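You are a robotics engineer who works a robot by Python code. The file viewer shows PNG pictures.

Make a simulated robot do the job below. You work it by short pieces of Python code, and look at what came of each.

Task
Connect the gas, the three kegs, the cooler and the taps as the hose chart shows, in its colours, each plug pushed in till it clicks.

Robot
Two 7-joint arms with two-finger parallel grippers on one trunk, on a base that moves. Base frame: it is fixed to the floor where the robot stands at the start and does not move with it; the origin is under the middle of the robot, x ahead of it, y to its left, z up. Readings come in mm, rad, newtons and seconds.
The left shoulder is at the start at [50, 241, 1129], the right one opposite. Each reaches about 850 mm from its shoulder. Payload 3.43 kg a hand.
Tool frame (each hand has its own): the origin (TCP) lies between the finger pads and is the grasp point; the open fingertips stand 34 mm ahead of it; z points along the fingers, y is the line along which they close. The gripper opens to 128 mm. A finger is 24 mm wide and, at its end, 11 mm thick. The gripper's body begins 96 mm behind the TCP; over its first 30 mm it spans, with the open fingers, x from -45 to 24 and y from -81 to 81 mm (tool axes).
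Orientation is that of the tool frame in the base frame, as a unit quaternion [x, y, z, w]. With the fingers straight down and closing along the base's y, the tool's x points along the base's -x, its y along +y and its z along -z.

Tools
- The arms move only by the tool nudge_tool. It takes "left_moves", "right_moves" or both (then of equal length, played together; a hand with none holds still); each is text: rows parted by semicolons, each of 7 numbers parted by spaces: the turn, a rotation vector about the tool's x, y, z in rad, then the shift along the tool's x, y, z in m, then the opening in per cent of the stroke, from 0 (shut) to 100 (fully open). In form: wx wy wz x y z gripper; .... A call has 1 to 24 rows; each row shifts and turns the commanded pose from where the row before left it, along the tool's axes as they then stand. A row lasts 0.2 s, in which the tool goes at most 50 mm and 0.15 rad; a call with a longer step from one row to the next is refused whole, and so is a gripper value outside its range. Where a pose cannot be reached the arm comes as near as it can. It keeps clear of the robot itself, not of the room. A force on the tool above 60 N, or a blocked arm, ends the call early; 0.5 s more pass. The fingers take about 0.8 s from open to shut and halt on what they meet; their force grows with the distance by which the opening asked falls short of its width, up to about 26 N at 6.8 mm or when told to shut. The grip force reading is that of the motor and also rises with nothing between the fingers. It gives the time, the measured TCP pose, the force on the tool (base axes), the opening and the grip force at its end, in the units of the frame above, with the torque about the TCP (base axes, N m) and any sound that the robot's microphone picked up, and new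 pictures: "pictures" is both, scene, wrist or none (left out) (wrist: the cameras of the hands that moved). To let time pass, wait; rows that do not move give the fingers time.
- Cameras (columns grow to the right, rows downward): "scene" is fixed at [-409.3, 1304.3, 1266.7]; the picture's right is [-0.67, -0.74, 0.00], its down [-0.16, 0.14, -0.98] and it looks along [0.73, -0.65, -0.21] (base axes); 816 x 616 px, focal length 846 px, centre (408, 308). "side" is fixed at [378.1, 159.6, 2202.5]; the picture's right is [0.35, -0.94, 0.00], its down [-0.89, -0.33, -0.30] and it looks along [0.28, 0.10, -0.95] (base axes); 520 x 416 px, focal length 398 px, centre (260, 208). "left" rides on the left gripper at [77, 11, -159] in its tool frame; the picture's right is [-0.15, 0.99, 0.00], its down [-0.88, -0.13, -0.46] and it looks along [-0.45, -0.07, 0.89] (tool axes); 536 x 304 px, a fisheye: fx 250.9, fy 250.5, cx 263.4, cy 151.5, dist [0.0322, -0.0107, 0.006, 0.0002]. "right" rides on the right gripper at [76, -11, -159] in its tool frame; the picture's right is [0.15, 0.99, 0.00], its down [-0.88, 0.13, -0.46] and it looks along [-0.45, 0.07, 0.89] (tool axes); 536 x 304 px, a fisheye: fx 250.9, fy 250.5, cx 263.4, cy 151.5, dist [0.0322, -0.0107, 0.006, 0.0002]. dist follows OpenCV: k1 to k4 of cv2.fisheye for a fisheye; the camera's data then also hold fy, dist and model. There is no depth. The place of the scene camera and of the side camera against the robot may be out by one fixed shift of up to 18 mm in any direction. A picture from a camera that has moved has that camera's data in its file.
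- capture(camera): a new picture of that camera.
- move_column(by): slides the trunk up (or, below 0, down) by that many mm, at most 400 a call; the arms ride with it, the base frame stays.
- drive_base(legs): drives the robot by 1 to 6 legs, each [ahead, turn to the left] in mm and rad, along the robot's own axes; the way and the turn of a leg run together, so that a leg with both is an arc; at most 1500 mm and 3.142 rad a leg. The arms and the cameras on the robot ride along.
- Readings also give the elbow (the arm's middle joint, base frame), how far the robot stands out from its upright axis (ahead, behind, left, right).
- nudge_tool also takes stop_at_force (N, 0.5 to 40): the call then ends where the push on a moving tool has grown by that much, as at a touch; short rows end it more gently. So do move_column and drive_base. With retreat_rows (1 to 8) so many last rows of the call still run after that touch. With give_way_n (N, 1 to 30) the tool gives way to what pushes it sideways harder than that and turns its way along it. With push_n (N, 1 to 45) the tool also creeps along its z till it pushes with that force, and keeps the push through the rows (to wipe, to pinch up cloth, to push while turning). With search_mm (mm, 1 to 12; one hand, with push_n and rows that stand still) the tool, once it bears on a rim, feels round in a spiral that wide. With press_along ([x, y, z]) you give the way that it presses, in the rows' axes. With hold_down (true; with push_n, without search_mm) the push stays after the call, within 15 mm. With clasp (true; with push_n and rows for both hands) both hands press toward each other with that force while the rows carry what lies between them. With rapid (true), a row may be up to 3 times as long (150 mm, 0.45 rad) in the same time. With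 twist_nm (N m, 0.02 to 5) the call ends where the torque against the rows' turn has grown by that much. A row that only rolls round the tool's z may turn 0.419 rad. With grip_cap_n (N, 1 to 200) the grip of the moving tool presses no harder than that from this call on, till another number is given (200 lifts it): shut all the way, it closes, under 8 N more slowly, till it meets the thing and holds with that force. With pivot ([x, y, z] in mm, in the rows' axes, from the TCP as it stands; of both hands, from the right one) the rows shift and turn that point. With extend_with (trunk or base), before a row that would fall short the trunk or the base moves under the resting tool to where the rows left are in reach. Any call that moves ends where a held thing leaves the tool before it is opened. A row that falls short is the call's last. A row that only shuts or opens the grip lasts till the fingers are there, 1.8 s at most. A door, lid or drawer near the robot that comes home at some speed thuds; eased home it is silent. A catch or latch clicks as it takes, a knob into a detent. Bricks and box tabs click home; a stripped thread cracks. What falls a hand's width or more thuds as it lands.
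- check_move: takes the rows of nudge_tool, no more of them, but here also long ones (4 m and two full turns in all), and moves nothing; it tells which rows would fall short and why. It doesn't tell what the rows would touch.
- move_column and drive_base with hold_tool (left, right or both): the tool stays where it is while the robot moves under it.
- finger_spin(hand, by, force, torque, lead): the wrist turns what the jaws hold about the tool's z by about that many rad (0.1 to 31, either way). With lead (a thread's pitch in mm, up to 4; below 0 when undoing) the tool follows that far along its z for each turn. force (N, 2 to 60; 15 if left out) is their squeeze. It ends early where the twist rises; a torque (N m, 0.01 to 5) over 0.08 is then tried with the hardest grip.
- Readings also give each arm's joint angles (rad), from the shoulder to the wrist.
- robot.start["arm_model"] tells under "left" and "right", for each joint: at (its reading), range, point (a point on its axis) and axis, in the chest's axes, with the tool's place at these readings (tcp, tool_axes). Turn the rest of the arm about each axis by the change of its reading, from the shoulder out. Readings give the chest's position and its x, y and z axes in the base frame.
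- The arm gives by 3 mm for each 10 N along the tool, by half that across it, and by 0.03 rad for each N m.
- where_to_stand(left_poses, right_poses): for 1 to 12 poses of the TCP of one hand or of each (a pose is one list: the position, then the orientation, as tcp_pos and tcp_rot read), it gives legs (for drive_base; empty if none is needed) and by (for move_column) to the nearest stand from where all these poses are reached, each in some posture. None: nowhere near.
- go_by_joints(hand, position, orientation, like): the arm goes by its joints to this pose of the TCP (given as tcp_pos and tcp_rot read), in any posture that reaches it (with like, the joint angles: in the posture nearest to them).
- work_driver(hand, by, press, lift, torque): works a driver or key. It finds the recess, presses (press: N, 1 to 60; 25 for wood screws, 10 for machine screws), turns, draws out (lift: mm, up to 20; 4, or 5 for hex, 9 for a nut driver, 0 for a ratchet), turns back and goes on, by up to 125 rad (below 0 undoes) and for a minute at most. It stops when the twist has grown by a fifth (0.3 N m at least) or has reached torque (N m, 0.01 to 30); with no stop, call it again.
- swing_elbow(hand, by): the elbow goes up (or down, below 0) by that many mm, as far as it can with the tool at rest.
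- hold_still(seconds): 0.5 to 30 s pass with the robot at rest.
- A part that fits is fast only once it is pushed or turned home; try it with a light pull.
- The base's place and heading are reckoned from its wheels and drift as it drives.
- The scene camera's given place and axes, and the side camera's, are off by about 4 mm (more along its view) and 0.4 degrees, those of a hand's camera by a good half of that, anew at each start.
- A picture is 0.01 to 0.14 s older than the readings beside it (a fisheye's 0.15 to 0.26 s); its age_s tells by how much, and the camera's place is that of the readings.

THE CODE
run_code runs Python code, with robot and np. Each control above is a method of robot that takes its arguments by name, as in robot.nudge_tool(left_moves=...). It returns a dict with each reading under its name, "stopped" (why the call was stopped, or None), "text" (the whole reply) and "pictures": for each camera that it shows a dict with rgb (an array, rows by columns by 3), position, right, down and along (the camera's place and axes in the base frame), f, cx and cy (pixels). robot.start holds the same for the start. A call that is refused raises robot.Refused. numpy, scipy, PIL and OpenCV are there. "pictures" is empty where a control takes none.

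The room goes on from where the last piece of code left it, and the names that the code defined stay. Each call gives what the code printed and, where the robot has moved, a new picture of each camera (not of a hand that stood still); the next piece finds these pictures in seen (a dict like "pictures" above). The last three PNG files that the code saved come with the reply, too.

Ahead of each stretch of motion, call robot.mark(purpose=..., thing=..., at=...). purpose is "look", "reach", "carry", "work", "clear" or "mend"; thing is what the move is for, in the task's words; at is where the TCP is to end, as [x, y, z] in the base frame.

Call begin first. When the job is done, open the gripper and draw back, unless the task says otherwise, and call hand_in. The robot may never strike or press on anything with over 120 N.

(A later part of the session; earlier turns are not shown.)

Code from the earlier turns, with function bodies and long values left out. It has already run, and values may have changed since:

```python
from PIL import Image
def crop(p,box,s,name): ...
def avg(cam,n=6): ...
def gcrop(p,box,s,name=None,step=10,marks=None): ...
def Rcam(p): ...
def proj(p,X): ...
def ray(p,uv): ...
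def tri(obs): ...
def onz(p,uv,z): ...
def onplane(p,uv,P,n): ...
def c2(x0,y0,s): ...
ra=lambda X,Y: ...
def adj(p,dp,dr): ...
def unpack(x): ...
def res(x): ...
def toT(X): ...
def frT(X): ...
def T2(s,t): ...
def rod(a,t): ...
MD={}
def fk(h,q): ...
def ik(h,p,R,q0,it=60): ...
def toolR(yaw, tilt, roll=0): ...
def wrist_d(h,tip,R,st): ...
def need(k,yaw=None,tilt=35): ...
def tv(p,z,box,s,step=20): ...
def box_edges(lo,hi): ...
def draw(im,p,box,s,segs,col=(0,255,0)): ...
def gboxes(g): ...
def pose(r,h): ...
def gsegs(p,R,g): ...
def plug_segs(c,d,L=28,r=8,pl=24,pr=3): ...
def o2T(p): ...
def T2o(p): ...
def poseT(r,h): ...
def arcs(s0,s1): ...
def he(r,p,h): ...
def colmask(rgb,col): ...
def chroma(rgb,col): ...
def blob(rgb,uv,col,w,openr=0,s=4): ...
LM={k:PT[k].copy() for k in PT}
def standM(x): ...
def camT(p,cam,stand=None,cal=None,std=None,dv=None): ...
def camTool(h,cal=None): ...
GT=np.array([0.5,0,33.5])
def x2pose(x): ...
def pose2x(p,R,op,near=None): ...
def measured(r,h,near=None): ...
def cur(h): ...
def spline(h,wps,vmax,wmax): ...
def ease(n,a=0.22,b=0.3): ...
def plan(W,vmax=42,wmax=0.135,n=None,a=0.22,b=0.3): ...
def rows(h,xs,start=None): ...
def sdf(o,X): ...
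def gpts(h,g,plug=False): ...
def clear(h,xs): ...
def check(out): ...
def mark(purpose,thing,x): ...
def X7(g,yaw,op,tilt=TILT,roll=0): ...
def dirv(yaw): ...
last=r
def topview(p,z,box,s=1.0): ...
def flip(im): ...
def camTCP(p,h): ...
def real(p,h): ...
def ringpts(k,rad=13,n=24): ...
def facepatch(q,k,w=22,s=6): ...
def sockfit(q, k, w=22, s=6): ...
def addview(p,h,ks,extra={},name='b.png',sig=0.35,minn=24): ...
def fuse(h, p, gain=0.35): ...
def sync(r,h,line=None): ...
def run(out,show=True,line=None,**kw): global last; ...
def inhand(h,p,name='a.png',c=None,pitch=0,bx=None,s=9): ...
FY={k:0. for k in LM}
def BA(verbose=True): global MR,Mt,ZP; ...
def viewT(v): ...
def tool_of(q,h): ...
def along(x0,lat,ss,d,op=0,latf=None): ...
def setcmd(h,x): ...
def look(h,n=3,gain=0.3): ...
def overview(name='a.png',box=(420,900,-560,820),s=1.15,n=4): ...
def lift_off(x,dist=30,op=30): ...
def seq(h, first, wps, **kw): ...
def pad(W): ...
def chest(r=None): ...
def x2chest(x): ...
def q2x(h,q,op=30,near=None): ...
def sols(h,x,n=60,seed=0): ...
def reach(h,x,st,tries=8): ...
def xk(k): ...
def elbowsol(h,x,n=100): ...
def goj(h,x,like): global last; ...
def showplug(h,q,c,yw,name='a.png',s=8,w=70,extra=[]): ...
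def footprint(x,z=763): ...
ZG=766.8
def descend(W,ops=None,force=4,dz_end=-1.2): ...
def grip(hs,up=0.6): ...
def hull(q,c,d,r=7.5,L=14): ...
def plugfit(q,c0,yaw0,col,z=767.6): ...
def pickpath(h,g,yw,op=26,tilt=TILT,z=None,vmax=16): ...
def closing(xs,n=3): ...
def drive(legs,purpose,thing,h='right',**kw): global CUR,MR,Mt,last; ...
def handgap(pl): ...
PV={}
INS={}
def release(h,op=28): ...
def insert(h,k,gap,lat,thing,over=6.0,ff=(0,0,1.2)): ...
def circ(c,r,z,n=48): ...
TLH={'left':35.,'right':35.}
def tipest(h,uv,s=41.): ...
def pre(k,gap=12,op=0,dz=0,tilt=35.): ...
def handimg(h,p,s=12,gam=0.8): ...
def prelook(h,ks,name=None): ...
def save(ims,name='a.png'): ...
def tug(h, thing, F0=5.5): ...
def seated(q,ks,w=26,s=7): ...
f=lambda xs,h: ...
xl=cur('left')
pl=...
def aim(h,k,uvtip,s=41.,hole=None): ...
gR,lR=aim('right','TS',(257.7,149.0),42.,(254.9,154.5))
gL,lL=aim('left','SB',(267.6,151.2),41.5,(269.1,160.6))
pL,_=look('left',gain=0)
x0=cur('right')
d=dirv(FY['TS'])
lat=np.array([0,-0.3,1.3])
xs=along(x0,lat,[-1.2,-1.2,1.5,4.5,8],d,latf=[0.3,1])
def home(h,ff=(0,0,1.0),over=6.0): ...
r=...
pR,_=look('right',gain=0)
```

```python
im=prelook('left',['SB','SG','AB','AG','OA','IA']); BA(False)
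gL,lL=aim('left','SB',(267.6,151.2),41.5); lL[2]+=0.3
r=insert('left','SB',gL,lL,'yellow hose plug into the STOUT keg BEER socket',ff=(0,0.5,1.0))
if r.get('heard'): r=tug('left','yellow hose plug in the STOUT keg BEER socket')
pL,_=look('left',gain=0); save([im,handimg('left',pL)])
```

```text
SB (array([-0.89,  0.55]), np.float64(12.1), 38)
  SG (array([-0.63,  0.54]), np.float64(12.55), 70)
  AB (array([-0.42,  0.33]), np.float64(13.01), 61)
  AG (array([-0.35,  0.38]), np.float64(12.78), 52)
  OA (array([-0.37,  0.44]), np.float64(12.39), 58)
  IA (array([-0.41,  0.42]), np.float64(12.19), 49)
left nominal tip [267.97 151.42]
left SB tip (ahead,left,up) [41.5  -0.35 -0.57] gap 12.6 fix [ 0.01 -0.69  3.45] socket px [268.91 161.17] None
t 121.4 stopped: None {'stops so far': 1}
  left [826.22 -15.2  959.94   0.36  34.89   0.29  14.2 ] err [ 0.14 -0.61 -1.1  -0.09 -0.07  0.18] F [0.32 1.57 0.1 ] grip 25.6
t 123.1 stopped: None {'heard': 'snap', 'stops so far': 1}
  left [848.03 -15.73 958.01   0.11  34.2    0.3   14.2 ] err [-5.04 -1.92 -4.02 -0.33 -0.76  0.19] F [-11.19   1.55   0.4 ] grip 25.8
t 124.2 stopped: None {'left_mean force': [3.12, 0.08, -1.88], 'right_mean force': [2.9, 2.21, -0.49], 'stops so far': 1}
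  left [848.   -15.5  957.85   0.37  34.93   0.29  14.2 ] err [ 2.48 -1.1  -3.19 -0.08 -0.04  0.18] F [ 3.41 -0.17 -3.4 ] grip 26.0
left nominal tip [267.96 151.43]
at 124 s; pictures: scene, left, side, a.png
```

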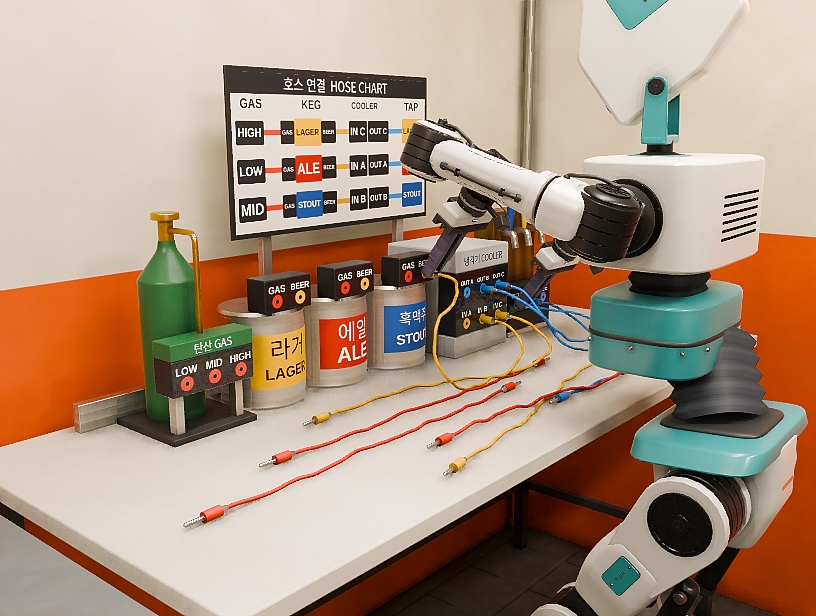

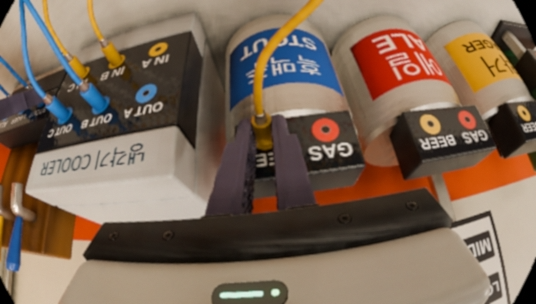

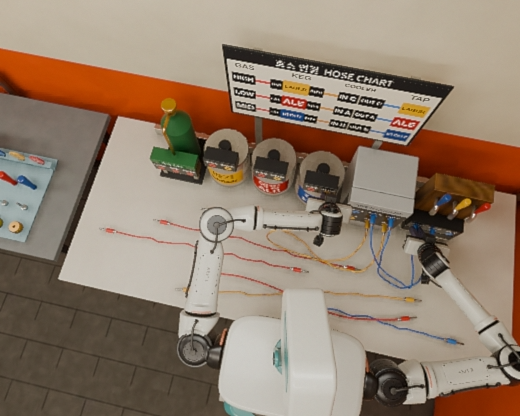

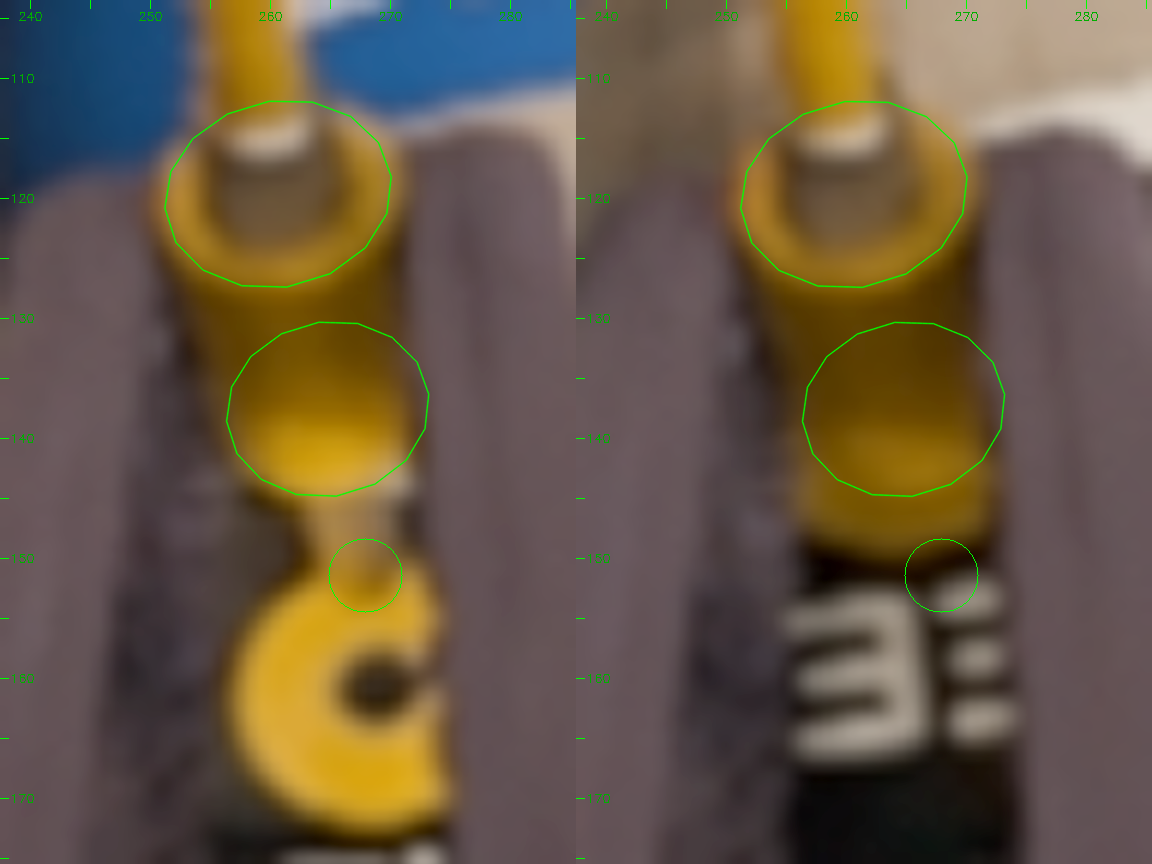

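```python
cv_=camT(avg('scene',4),'scene'); b=blob(cv_['rgb'],(322,416),'Y',13,openr=2); gY1=onz(cv_,b,768.3); print(b,gY1)
gY1,ywY1=plugfit(cv_,gY1,90,'Y',768.3)
yw=87; hov=X7(np.r_[gY1[:2],ZG]-dirv(yw)*10+[0,0,22],yw,26)
TLH['right']=35.
relL=release('left'); relR=release('right')
Lp=seq('left',relL,[lift_off(relL[-1],32,28),X7([775,130,1020],35,28),X7([755,330,900],78,26),hov],vmax=42)
Rp=seq('right',relR,[lift_off(relR[-1],34,28),X7([750,-340,960],-8,28,36),X7([670,-230,990],-50,28)],vmax=26)
pl=pad({'left':Lp,'right':Rp}); check(pl); print(handgap(pl))
mark('reach','yellow hose plug',hov); r=run(pl)
p,qL_=look('left',gain=0.5); gY1,ywY1=plugfit(qL_,gY1,90,'Y'); _=showplug('left',qL_,gY1,ywY1,extra=footprint(X7([gY1[0],gY1[1],ZG],ywY1,24)),w=45,s=8)
```

```text
[321.89 417.25] [769.22 379.25 768.3 ]
plug [770.03 382.01  94.84] score 30.3
left 23 rows {'finger': (3.3, 'headS', 1), 'body': (40.2, 'headL', 22), 'cam': (98.5, 'headA', 22)}
right 23 rows {'finger': (1.9, 'tapbox', 0), 'body': (55.3, 'cooler', 1), 'cam': (165.2, 'cooler', 0)}
every row is in reach
181.7
t 129.7 stopped: None {'stops so far': 1}
  left [769.8  371.22 788.93  86.45  35.18   0.06  26.5 ] err [ 0.3  -0.8   0.13 -0.55  0.18  0.06] F [-0.65  1.1  -0.7 ] grip 0.0
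  right [ 671.1  -227.18  989.73  -50.5    35.48    0.08   28.7 ] err [ 1.1   2.82 -0.27 -0.5   0.48  0.08] F [ 0.38  0.55 -1.6 ] grip 0.0
plug [770.07 379.04  93.02] score 18.5
box (np.int64(216), np.int64(68), np.int64(306), np.int64(158)) scale 8
at 130 s; pictures: scene, right, left, side, a.png
```

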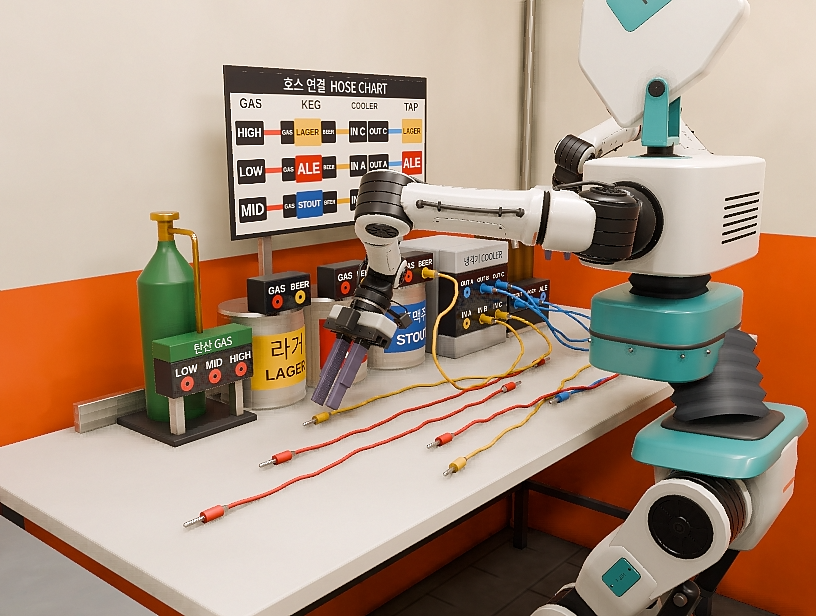

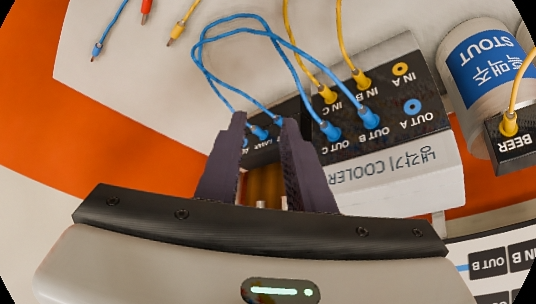

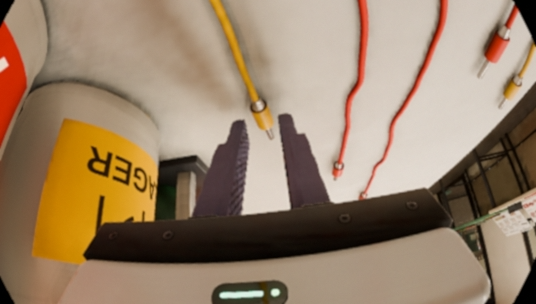

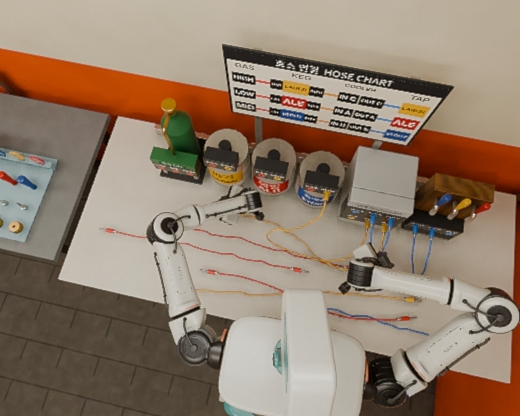

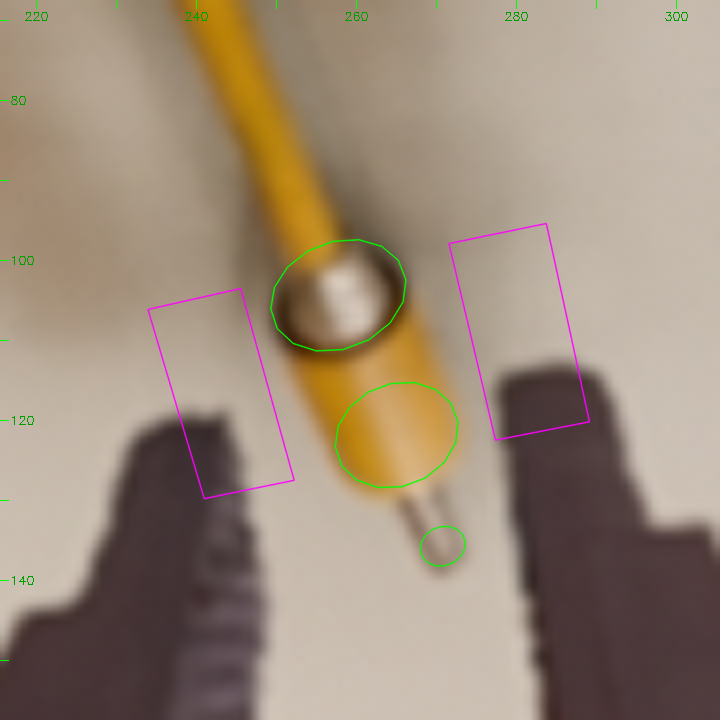

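```python
gl=gY1+dirv(ywY1)*2.3
xs=closing(pickpath('left',gl,89,26)); mark('reach','yellow hose plug',xs[-1]); r=run({'left':xs})
pL,_=look('left'); im0=handimg('left',pL)
if 13<r['left_finger_gap']<16:
    pl=plan({'left':[X7([769,378,800],85,0),X7([765,350,900],45,0),X7([785,328,952],6,0),pre('LB',14)]},vmax=36); check(pl)
    mark('carry','yellow hose plug to the LAGER keg BEER socket',pl['left'][-1]); r=run(pl)
    save([im0,prelook('left',['LB','LG','AG','AB','HIGH','MID','LOW'],'b.png')]); BA()
```

```text
t 131.6 stopped: None {'left_mean force': [0.69, -0.85, 2.51], 'right_mean force': [-0.1, 0.14, 0.24], 'stops so far': 1}
  left [771.28 380.23 766.2   88.97  35.38  -0.06  14.5 ] err [ 1.33 -1.11 -0.4  -0.03  0.38 -0.06] F [-0.14 -0.28  3.7 ] grip 26.3
left nominal tip [267.96 151.43]
left 16 rows {'finger': (45.3, 'headL', 15), 'body': (39.8, 'headL', 0), 'cam': (96.6, 'headA', 0)}
every row is in reach
t 135.3 stopped: None {'stops so far': 1}
  left [817.68 326.27 958.31   0.98  35.12  -0.05  14.6 ] err [ 0.78  0.3  -0.69  0.28  0.12 -0.05] F [0.34 0.26 0.  ] grip 26.3
  LB (array([-1.22, -0.56]), np.float64(12.36), 39)
  LG (array([-0.54, -0.16]), np.float64(12.54), 69)
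  AG (array([-1.65, -0.42]), np.float64(12.76), 54)
  AB (array([-2.48, -0.6 ]), np.float64(12.96), 65)
  HIGH (array([-0.42, -0.31]), np.float64(12.92), 50)
  MID (array([-0.94,  0.09]), np.float64(12.83), 36)
  LOW (array([-1.51,  0.6 ]), np.float64(13.03), 42)
left nominal tip [267.96 151.43]
cost 71.3 n 735 ZP 768.63 dv [ 0.48  0.5  -0.09 -0.32  0.04  1.36]
left [ 1.15 -0.77 -1.37 -2.19  0.15 -3.78]
right [-0.53  0.47 -0.58 -1.97  3.11  0.74]
{0: array([0., 0., 0.]), 1: array([-2.75, -1.27,  0.04]), 2: array([-0., -0., -0.]), 3: array([-3.9 , -2.2 , -3.67]), 4: array([-3.66, -1.91, -3.31])}
at 135 s; pictures: scene, left, side, b.png, a.png
```

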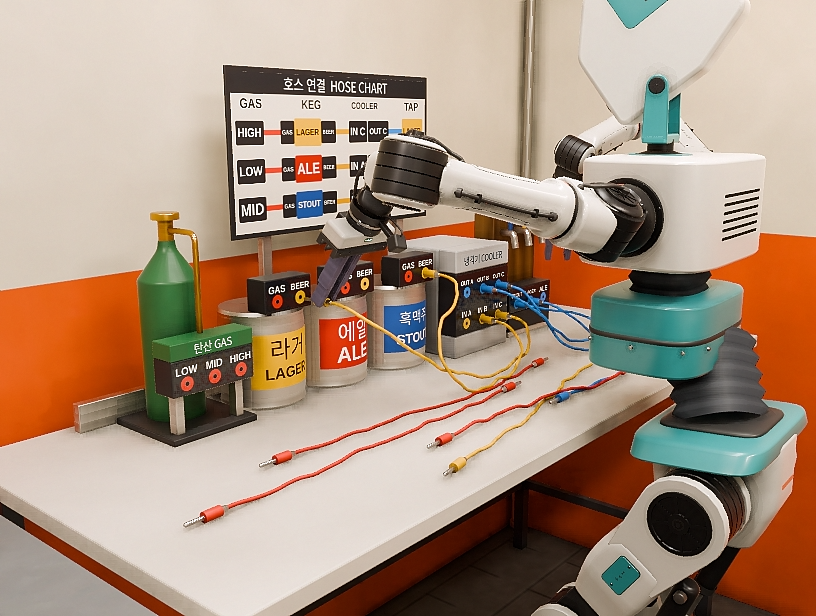

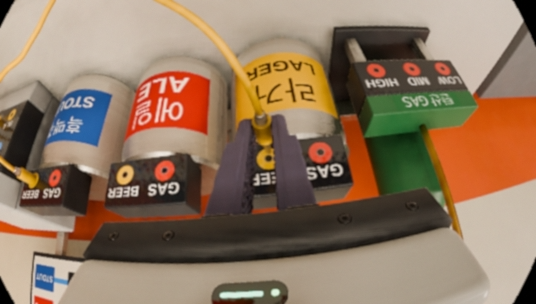

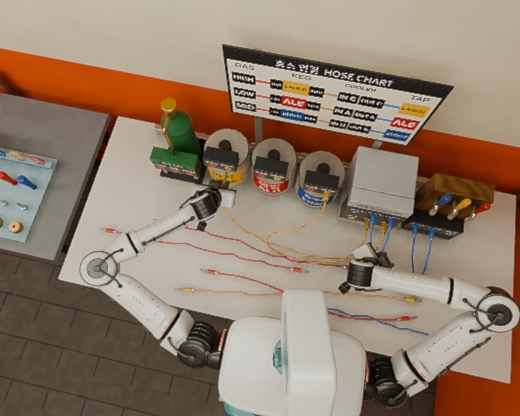

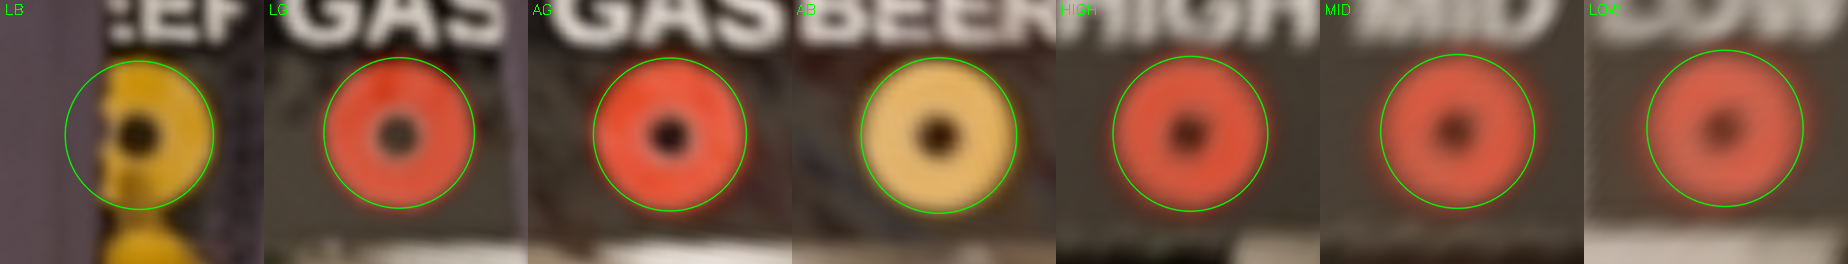

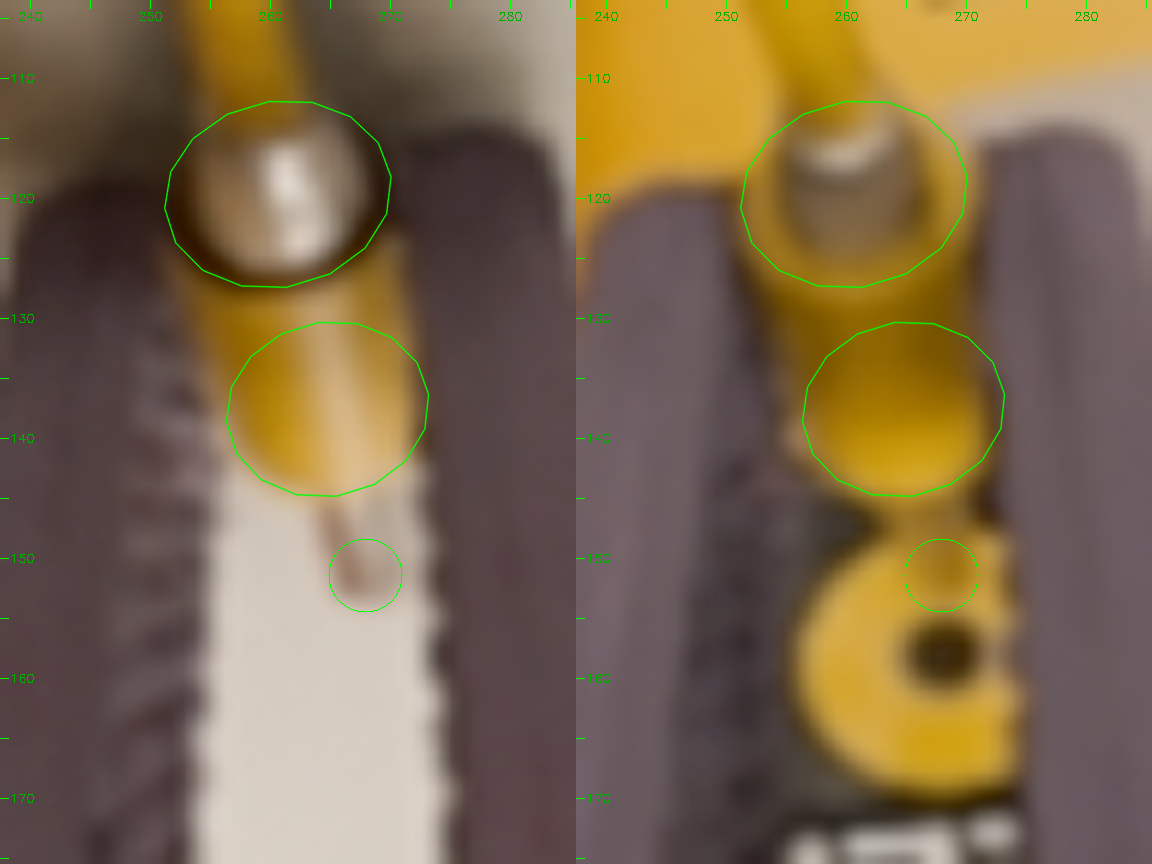

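```python
def plug_in(h,k,tip,s,hole,thing,dz=0.,ff=(0,0,1.0)):
    g_,l_=aim(h,k,tip,s,hole); l_[2]+=dz
    r=insert(h,k,g_,l_,thing,ff=ff)
    if r.get('heard') and not r['stopped']: r=tug(h,thing)
    return r
r=plug_in('left','LB',(267.7,151.2),41.5,(268.0,158.0),'yellow hose plug into the LAGER keg BEER socket')
pL,_=look('left',gain=0); save([handimg('left',pL)],'b.png')
sv,cv_=overview(box=(420,900,-560,820))
```

```text
left LB tip (ahead,left,up) [41.5  -0.24 -0.57] gap 11.8 fix [ 0.01 -1.17  0.25] socket px [268.08 158.26] (268.0, 158.0)
t 137.1 stopped: None {'stops so far': 1}
  left [839.43 325.28 959.9    1.    35.37  -0.07  14.6 ] err [ 1.38 -0.27  0.54  0.18  0.34 -0.04] F [-0.81  0.01  2.  ] grip 26.3
t 138.9 stopped: None {'heard': 'snap', 'stops so far': 1}
  left [859.2  326.01 960.24   0.89  34.29   0.05  14.6 ] err [-5.85  0.14 -0.11  0.07 -0.74  0.08] F [-11.15   0.43   0.9 ] grip 25.7
t 140.0 stopped: None {'left_mean force': [4.81, 0.78, -0.35], 'right_mean force': [-0.41, 0.03, -0.31], 'stops so far': 1}
  left [860.76 325.72 959.43   0.78  35.49  -0.    14.6 ] err [ 4.44 -0.05  0.08 -0.04  0.45  0.02] F [ 4.37  0.2  -0.3 ] grip 26.1
left nominal tip [267.94 151.45]
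at 140 s; pictures: scene, left, side, b.png, a.png
```

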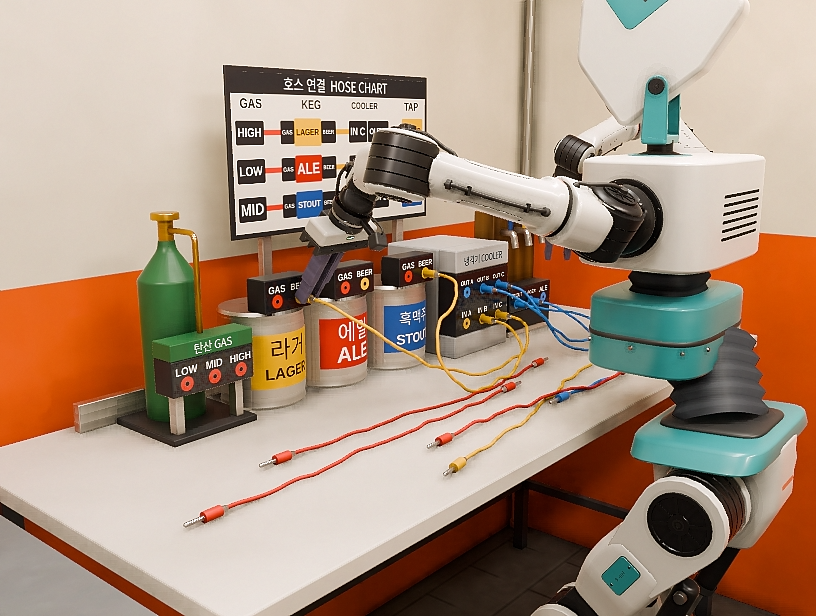

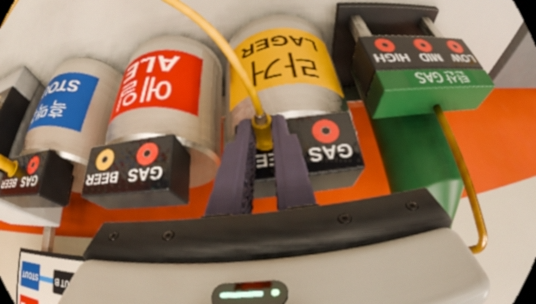

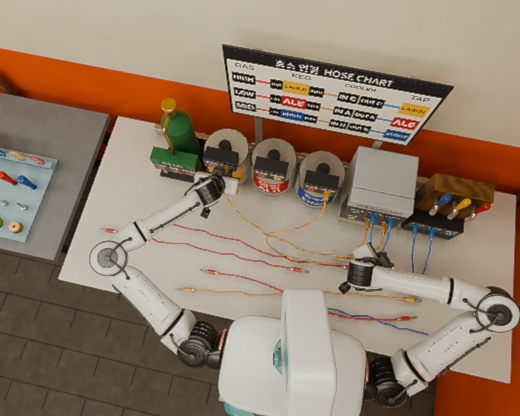

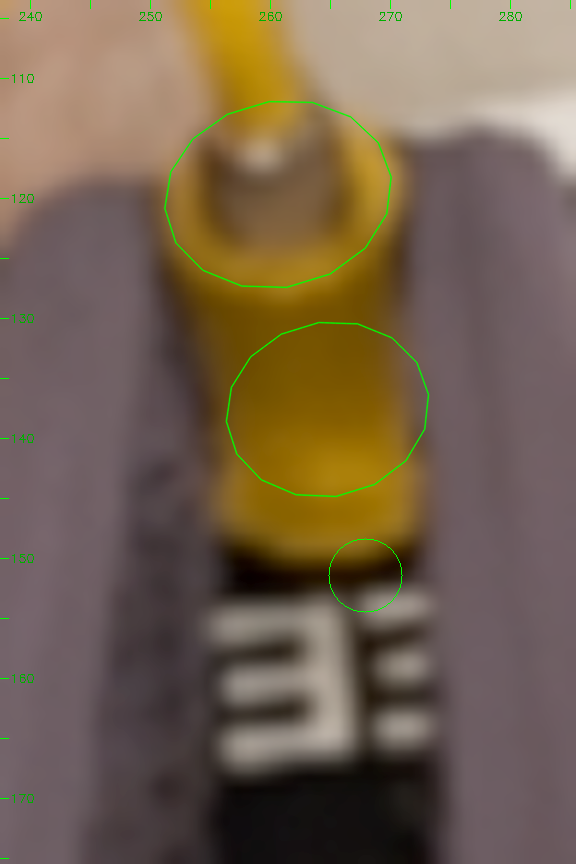

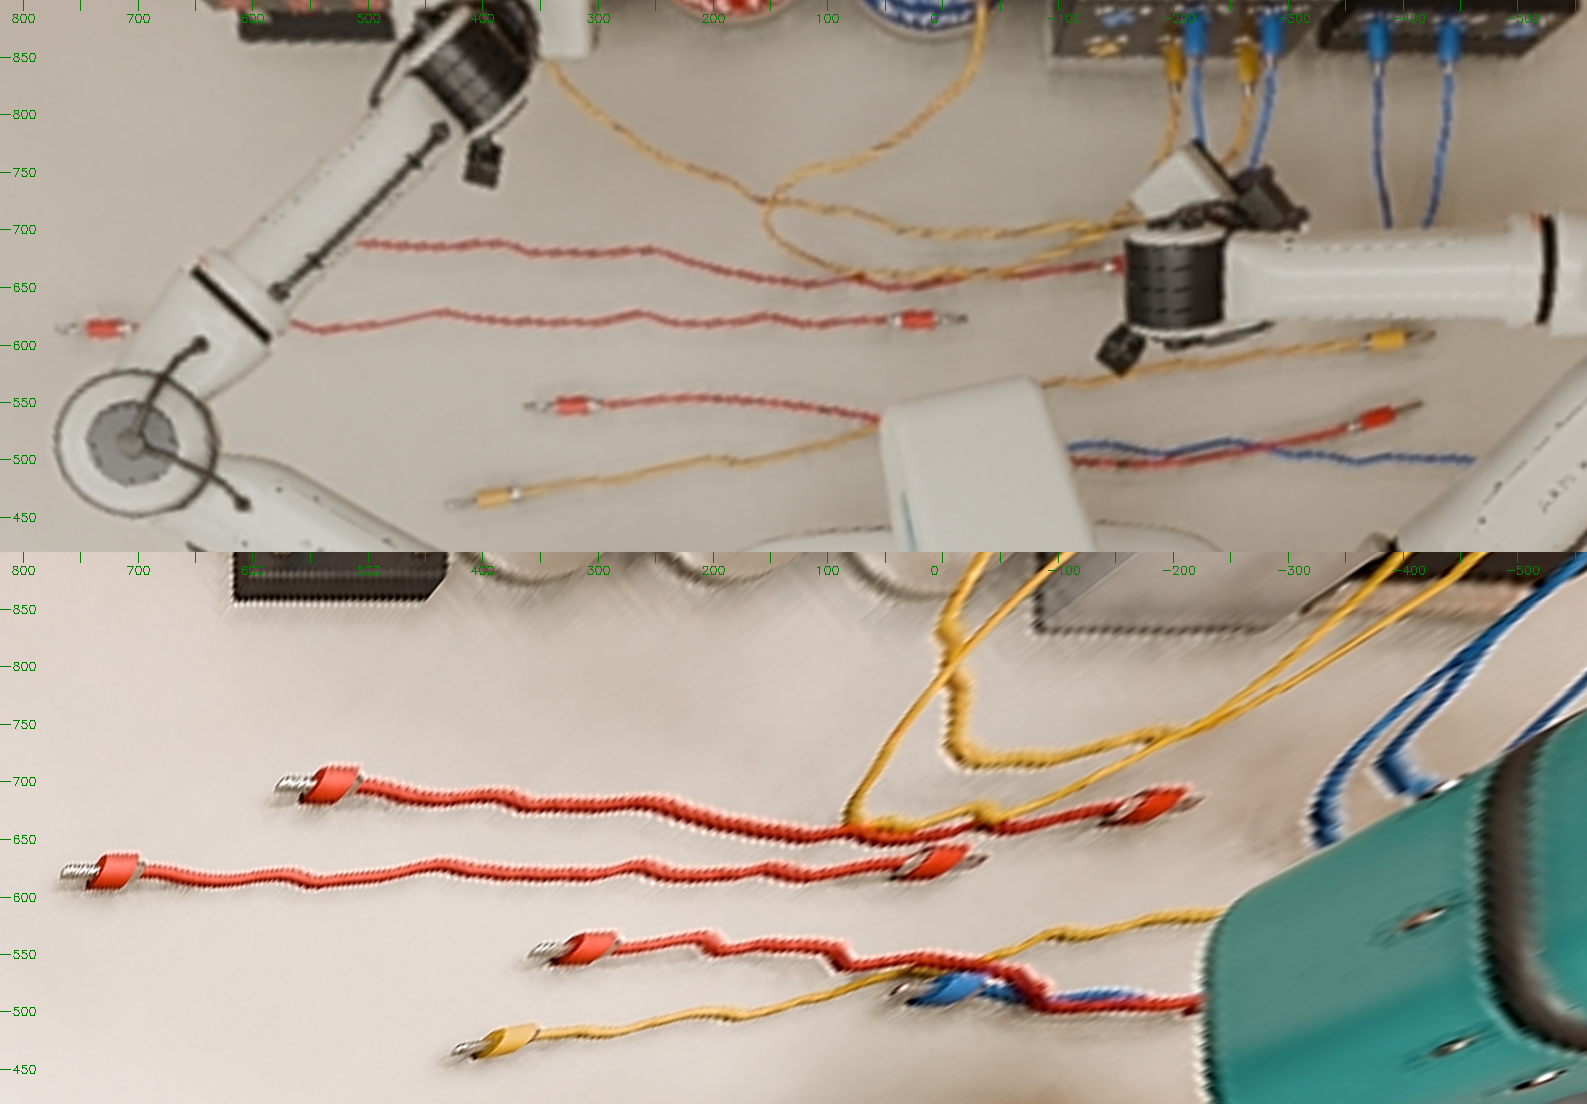

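```python
print(cur('left'),cur('right'))
print({k:np.round(v,1) for k,v in LM.items()})
```

```text
[856.32 325.77 959.36   0.82  35.04  -0.02   0.  ] [ 670.14 -229.64  990.    -49.99   35.      0.     28.  ]
{'B1L': array([839. , 534.2, 768.8]), 'B1R': array([831.4, -12. , 768.6]), 'B2L': array([810.5, 343. , 769.1]), 'B2R': array([ 810.3, -203.7,  768.8]), 'Y1L': array([777.3, 371.8, 768.7]), 'Y1R': array([ 762.2, -414.5,  768.6]), 'Y2L': array([739. , 763.9, 768.5]), 'Y2R': array([725.3, -22.2, 768.6]), 'R1L': array([687.8, 542.9, 768.6]), 'R1R': array([ 673.2, -163.2,  768.7]), 'R2L': array([613.5, 729. , 768.5]), 'R2R': array([621.1,  23.4, 768.8]), 'R3L': array([547.1, 322.8, 768.6]), 'R3R': array([ 537.1, -374.2,  768.8]), 'Y3L': array([468.6, 390.9, 768.4]), 'Y3R': array([ 604. , -382.6,  768.6]), 'B3L': array([510.9,   9.6, 768.7]), 'B3R': array([ 496. , -537.2,  768.5]), 'LOW': array([864.3, 583.1, 858.8]), 'MID': array([864.3, 528.9, 858.8]), 'HIGH': array([864.2, 474.7, 858.8]), 'LG': array([874.7, 380.9, 959.1]), 'LB': array([874.3, 326.8, 959. ]), 'AG': array([874.3, 210.7, 959. ]), 'AB': array([874.2, 156.6, 959. ]), 'SG': array([861.6,  40.2, 959.1]), 'SB': array([861.6, -14.1, 959.2]), 'OA': array([ 834.9, -126.8,  903.8]), 'OB': array([ 835. , -186.9,  903.8]), 'OC': array([ 835. , -247. ,  903.8]), 'IA': array([ 834.9, -126.8,  833.7]), 'IB': array([ 834.9, -186.9,  833.7]), 'IC': array([ 835. , -247. ,  833.7]), 'TS': array([ 851. , -352.9,  839. ]), 'TL': array([ 850. , -411.2,  839. ]), 'TA': array([ 849. , -469.5,  839. ])}
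at 140 s; pictures: none, as the robot has not moved
```

```python
a,b=overview('a.png')
Image.fromarray(b['rgb'].astype(np.uint8)).resize((1428,1078),Image.LANCZOS).save('b.png')
Image.fromarray(a['rgb'].astype(np.uint8)).resize((1300,1040),Image.LANCZOS).save('c.png')
```

```text
at 140 s; pictures: a.png, b.png, c.png
```

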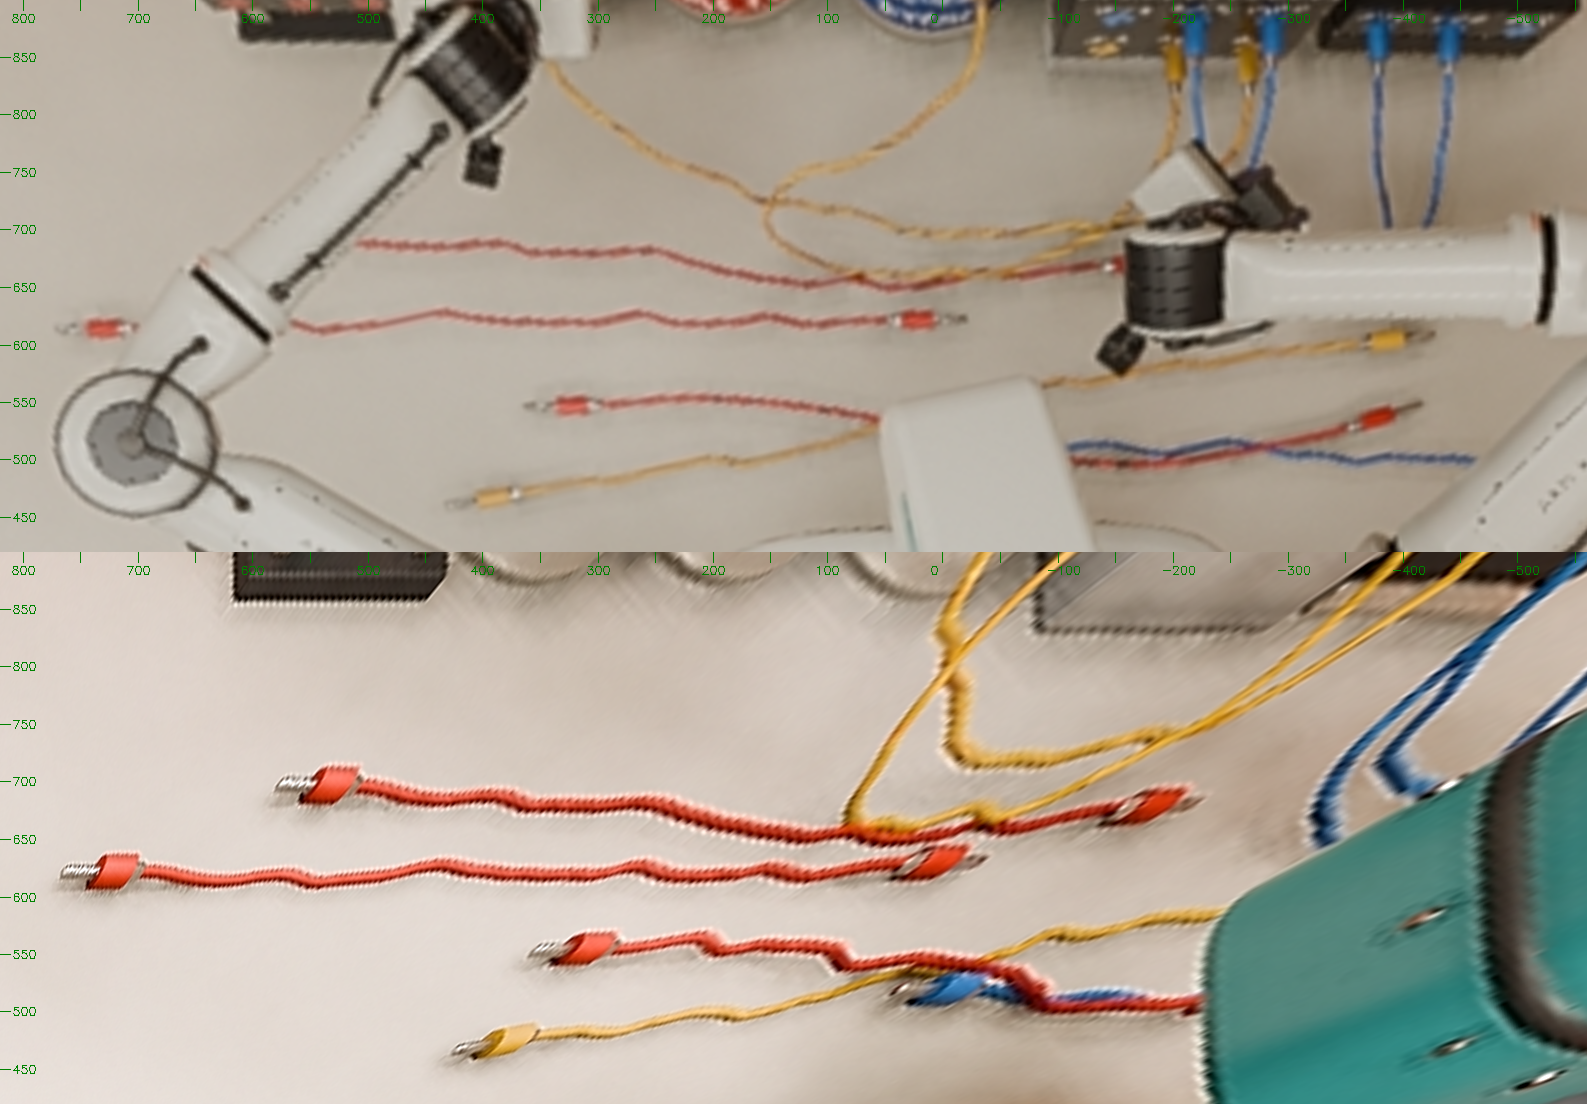

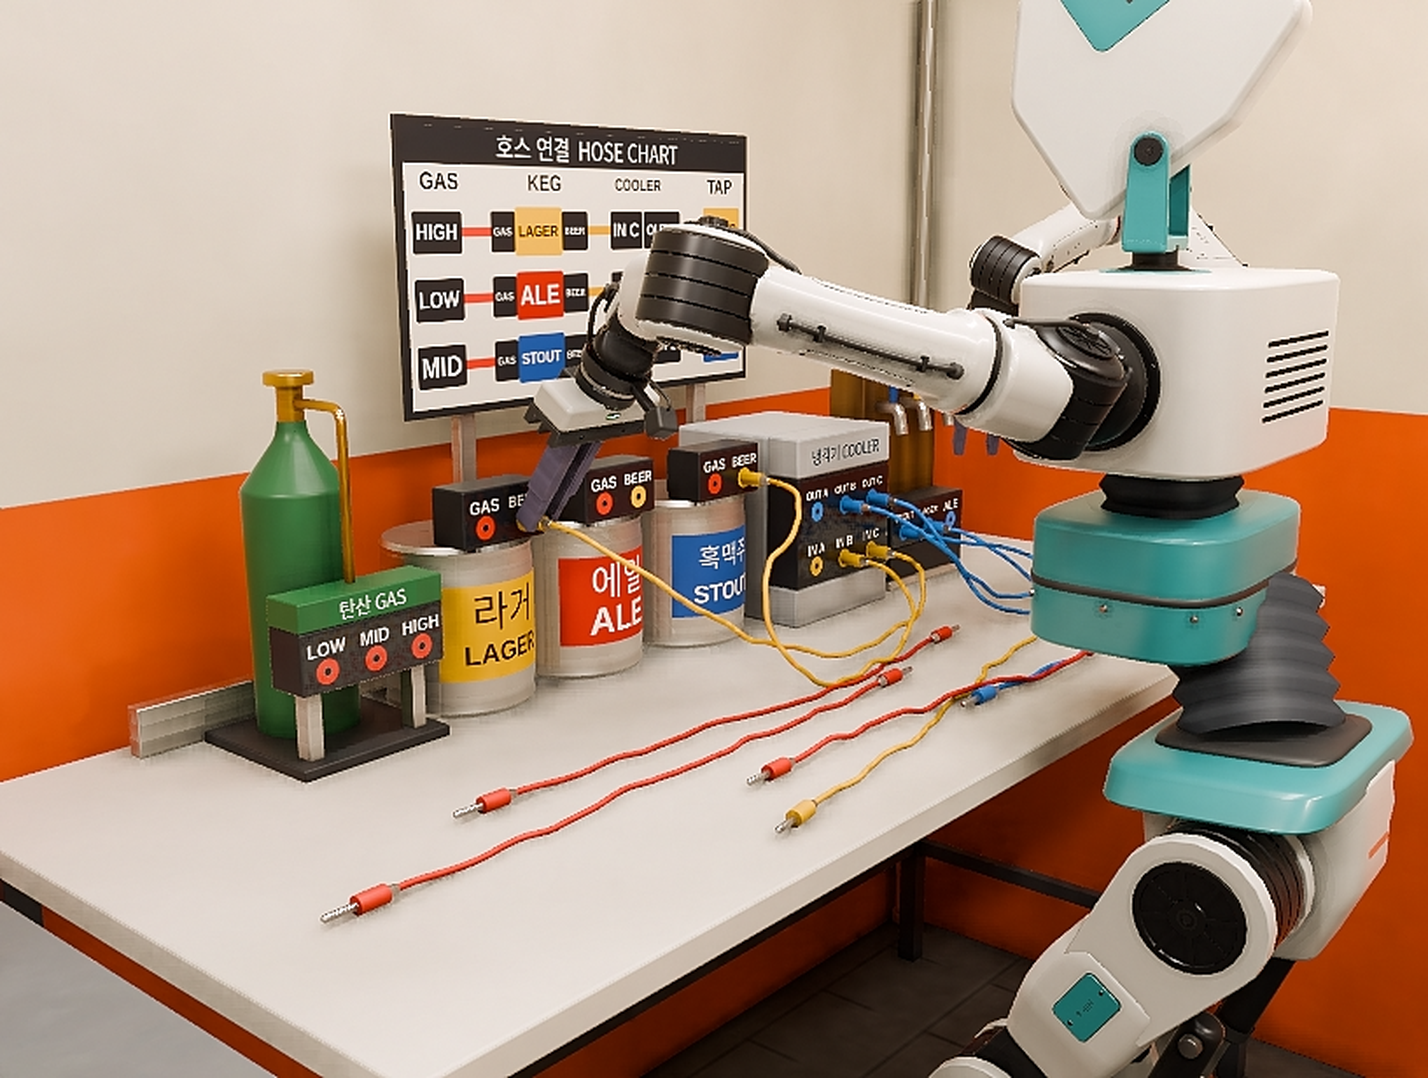

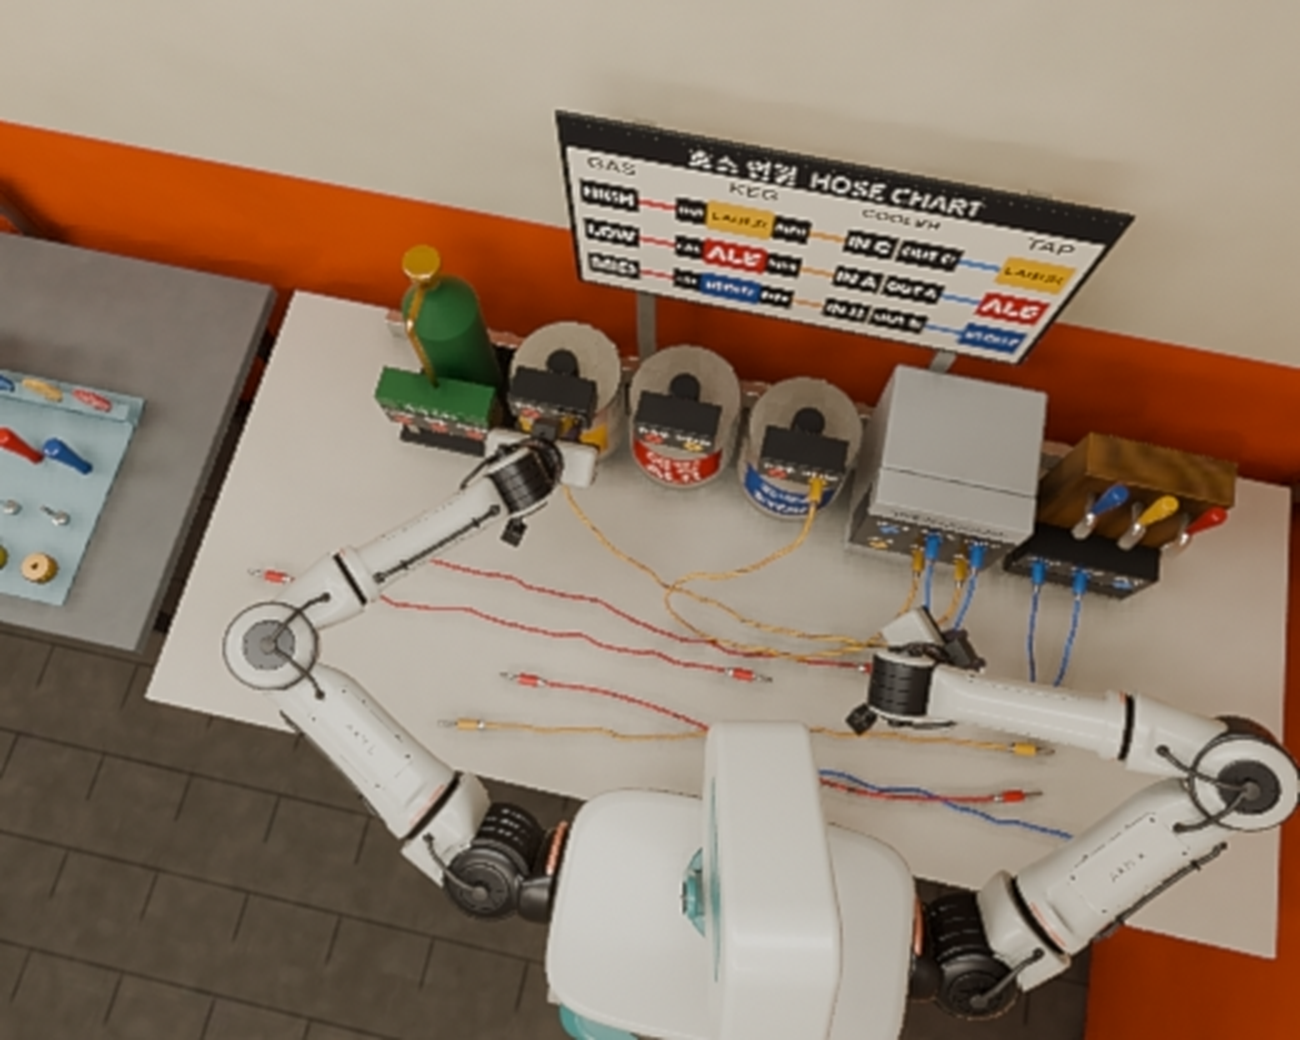

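```python
LM['R1L']=np.array([688,541,768.6]); LM['R1R']=np.array([670,-162,768.6])
ks=['R1L','R1R','R2L','R2R','R3L','R3R','Y3L','Y3R','B3L','B3R','LOW','MID','HIGH','LG','AG','AB','SG','IA','OA','TA']
def xk2(k):
    if k[1].isdigit(): return X7(LM[k],{'R3R':-75,'Y3L':98,'Y3R':-82}.get(k,90 if k[2]=='L' else -90),0)
    return pre(k,-36)
for st in [(276,12,1.6,1129),(276,12,7,1129),(265,12,12,1129),(250,10,17,1129),(235,8,22,1129),(225,8,30,1129),(225,10,5,1129)]:
    print(st)
    for h in ('left','right'):
        o=[]
        for k in ks:
            q=reach(h,xk2(k),st)
            if q is not None: o.append(k)
        print('  ',h,o)
print(last['left_joint angles'],last['right_joint angles'])
print(MD['left']['rng'],MD['right']['rng'])
print({k:last[k] for k in last if 'stands' in k or 'chest' in k})
```

```text
(276, 12, 1.6, 1129)
   left ['R1L', 'R1R', 'R2L', 'R2R', 'R3L', 'LOW', 'MID', 'HIGH', 'LG', 'AG', 'AB', 'SG', 'IA', 'OA']
   right ['R1R', 'R2R', 'R3L', 'Y3R', 'B3L', 'B3R', 'AB', 'SG', 'IA', 'OA', 'TA']
(276, 12, 7, 1129)
   left ['R1L', 'R1R', 'R2L', 'R2R', 'R3L', 'Y3L', 'LOW', 'MID', 'HIGH', 'LG', 'AG', 'AB', 'SG']
   right ['R1R', 'R2R', 'R3L', 'Y3R', 'B3R', 'AG', 'AB', 'SG', 'IA', 'OA', 'TA']
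(265, 12, 12, 1129)
   left ['R1L', 'R1R', 'R2L', 'R2R', 'Y3L', 'LOW', 'MID', 'HIGH', 'LG', 'AG', 'AB', 'SG']
   right ['R1R', 'R2R', 'R3L', 'Y3R', 'B3R', 'AG', 'AB', 'SG', 'IA', 'OA', 'TA']
(250, 10, 17, 1129)
   left ['R1L', 'R1R', 'R2L', 'R2R', 'R3L', 'Y3L', 'LOW', 'MID', 'HIGH', 'LG', 'AG', 'AB', 'SG']
   right ['R1R', 'R2R', 'R3L', 'Y3L', 'Y3R', 'B3R', 'AG', 'AB', 'SG', 'IA', 'OA', 'TA']
(235, 8, 22, 1129)
   left ['R1L', 'R2L', 'R2R', 'R3L', 'Y3L', 'MID', 'HIGH', 'LG', 'AG', 'AB', 'SG']
   right ['R1R', 'R2R', 'R3L', 'Y3L', 'Y3R', 'B3R', 'AG', 'AB', 'SG', 'IA', 'OA', 'TA']
(225, 8, 30, 1129)
   left ['R1L', 'R2L', 'R2R', 'R3L', 'Y3L', 'HIGH', 'LG', 'AG', 'AB']
   right ['R1R', 'R2R', 'R3L', 'Y3L', 'Y3R', 'B3R', 'AG', 'AB', 'SG', 'IA', 'OA', 'TA']
(225, 10, 5, 1129)
   left ['R1L', 'R1R', 'R2L', 'R2R', 'R3L', 'LOW', 'MID', 'HIGH', 'LG', 'AG', 'AB', 'SG']
   right ['R1R', 'R2R', 'R3L', 'R3R', 'Y3R', 'B3L', 'B3R', 'AB', 'SG', 'IA', 'OA', 'TA']
[2.115, 1.002, -2.096, 1.871, 1.34, -1.019, 0.93] [2.239, 0.668, -1.922, 2.332, -1.527, 1.77, -0.705]
[[-1.15  2.97]
 [-0.4   2.57]
 [-2.57  2.57]
 [ 0.03  2.51]
 [-2.86  2.86]
 [-2.01  2.01]
 [-3.    3.  ]] [[-1.15  2.97]
 [-0.4   2.57]
 [-2.57  2.57]
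 [ 0.03  2.51]
 [-2.86  2.86]
 [-2.01  2.01]
 [-3.    3.  ]]
{'stands out': [604.0, 280.0, 564.0, 485.0], 'chest position': [276.1, 51.0, 1129.4], 'chest axes': [[0.9856, 0.169, -0.0006], [-0.169, 0.9856, 0.0], [0.0006, 0.0001, 1.0]]}
at 140 s; pictures: none, as the robot has not moved
```

```python
p,q=look('right',gain=0)
Image.fromarray(q['rgb'].astype(np.uint8)).resize((1608,912),Image.LANCZOS).save('a.png')
Image.fromarray(tv(q,768,(540,840,-460,60),2.6,20)).save('b.png')
Image.fromarray(gcrop(b,(420,270,620,420),7,step=10)).save('c.png')
for st in [(262,10,8,1129),(255,10,10,1129),(245,10,10,1129)]:
    print(st)
    for h in ('left','right'):
        print('  ',h,[k for k in ks if reach(h,xk2(k),st) is not None])
```

```text
(262, 10, 8, 1129)
   left ['R1L', 'R1R', 'R2L', 'R2R', 'Y3L', 'LOW', 'MID', 'HIGH', 'LG', 'AG', 'AB', 'SG']
   right ['R1R', 'R2R', 'R3L', 'Y3R', 'B3R', 'AG', 'AB', 'SG', 'IA', 'OA', 'TA']
(255, 10, 10, 1129)
   left ['R1L', 'R1R', 'R2L', 'R2R', 'LOW', 'MID', 'HIGH', 'LG', 'AG', 'AB', 'SG']
   right ['R1R', 'R2R', 'R3L', 'Y3R', 'B3R', 'AG', 'AB', 'SG', 'IA', 'OA', 'TA']
(245, 10, 10, 1129)
   left ['R1L', 'R1R', 'R2L', 'R2R', 'R3L', 'LOW', 'MID', 'HIGH', 'LG', 'AG', 'AB', 'SG']
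   right ['R1R', 'R2R', 'R3L', 'Y3R', 'B3L', 'B3R', 'AG', 'AB', 'SG', 'IA', 'OA', 'TA']
at 140 s; pictures: a.png, b.png, c.png
```

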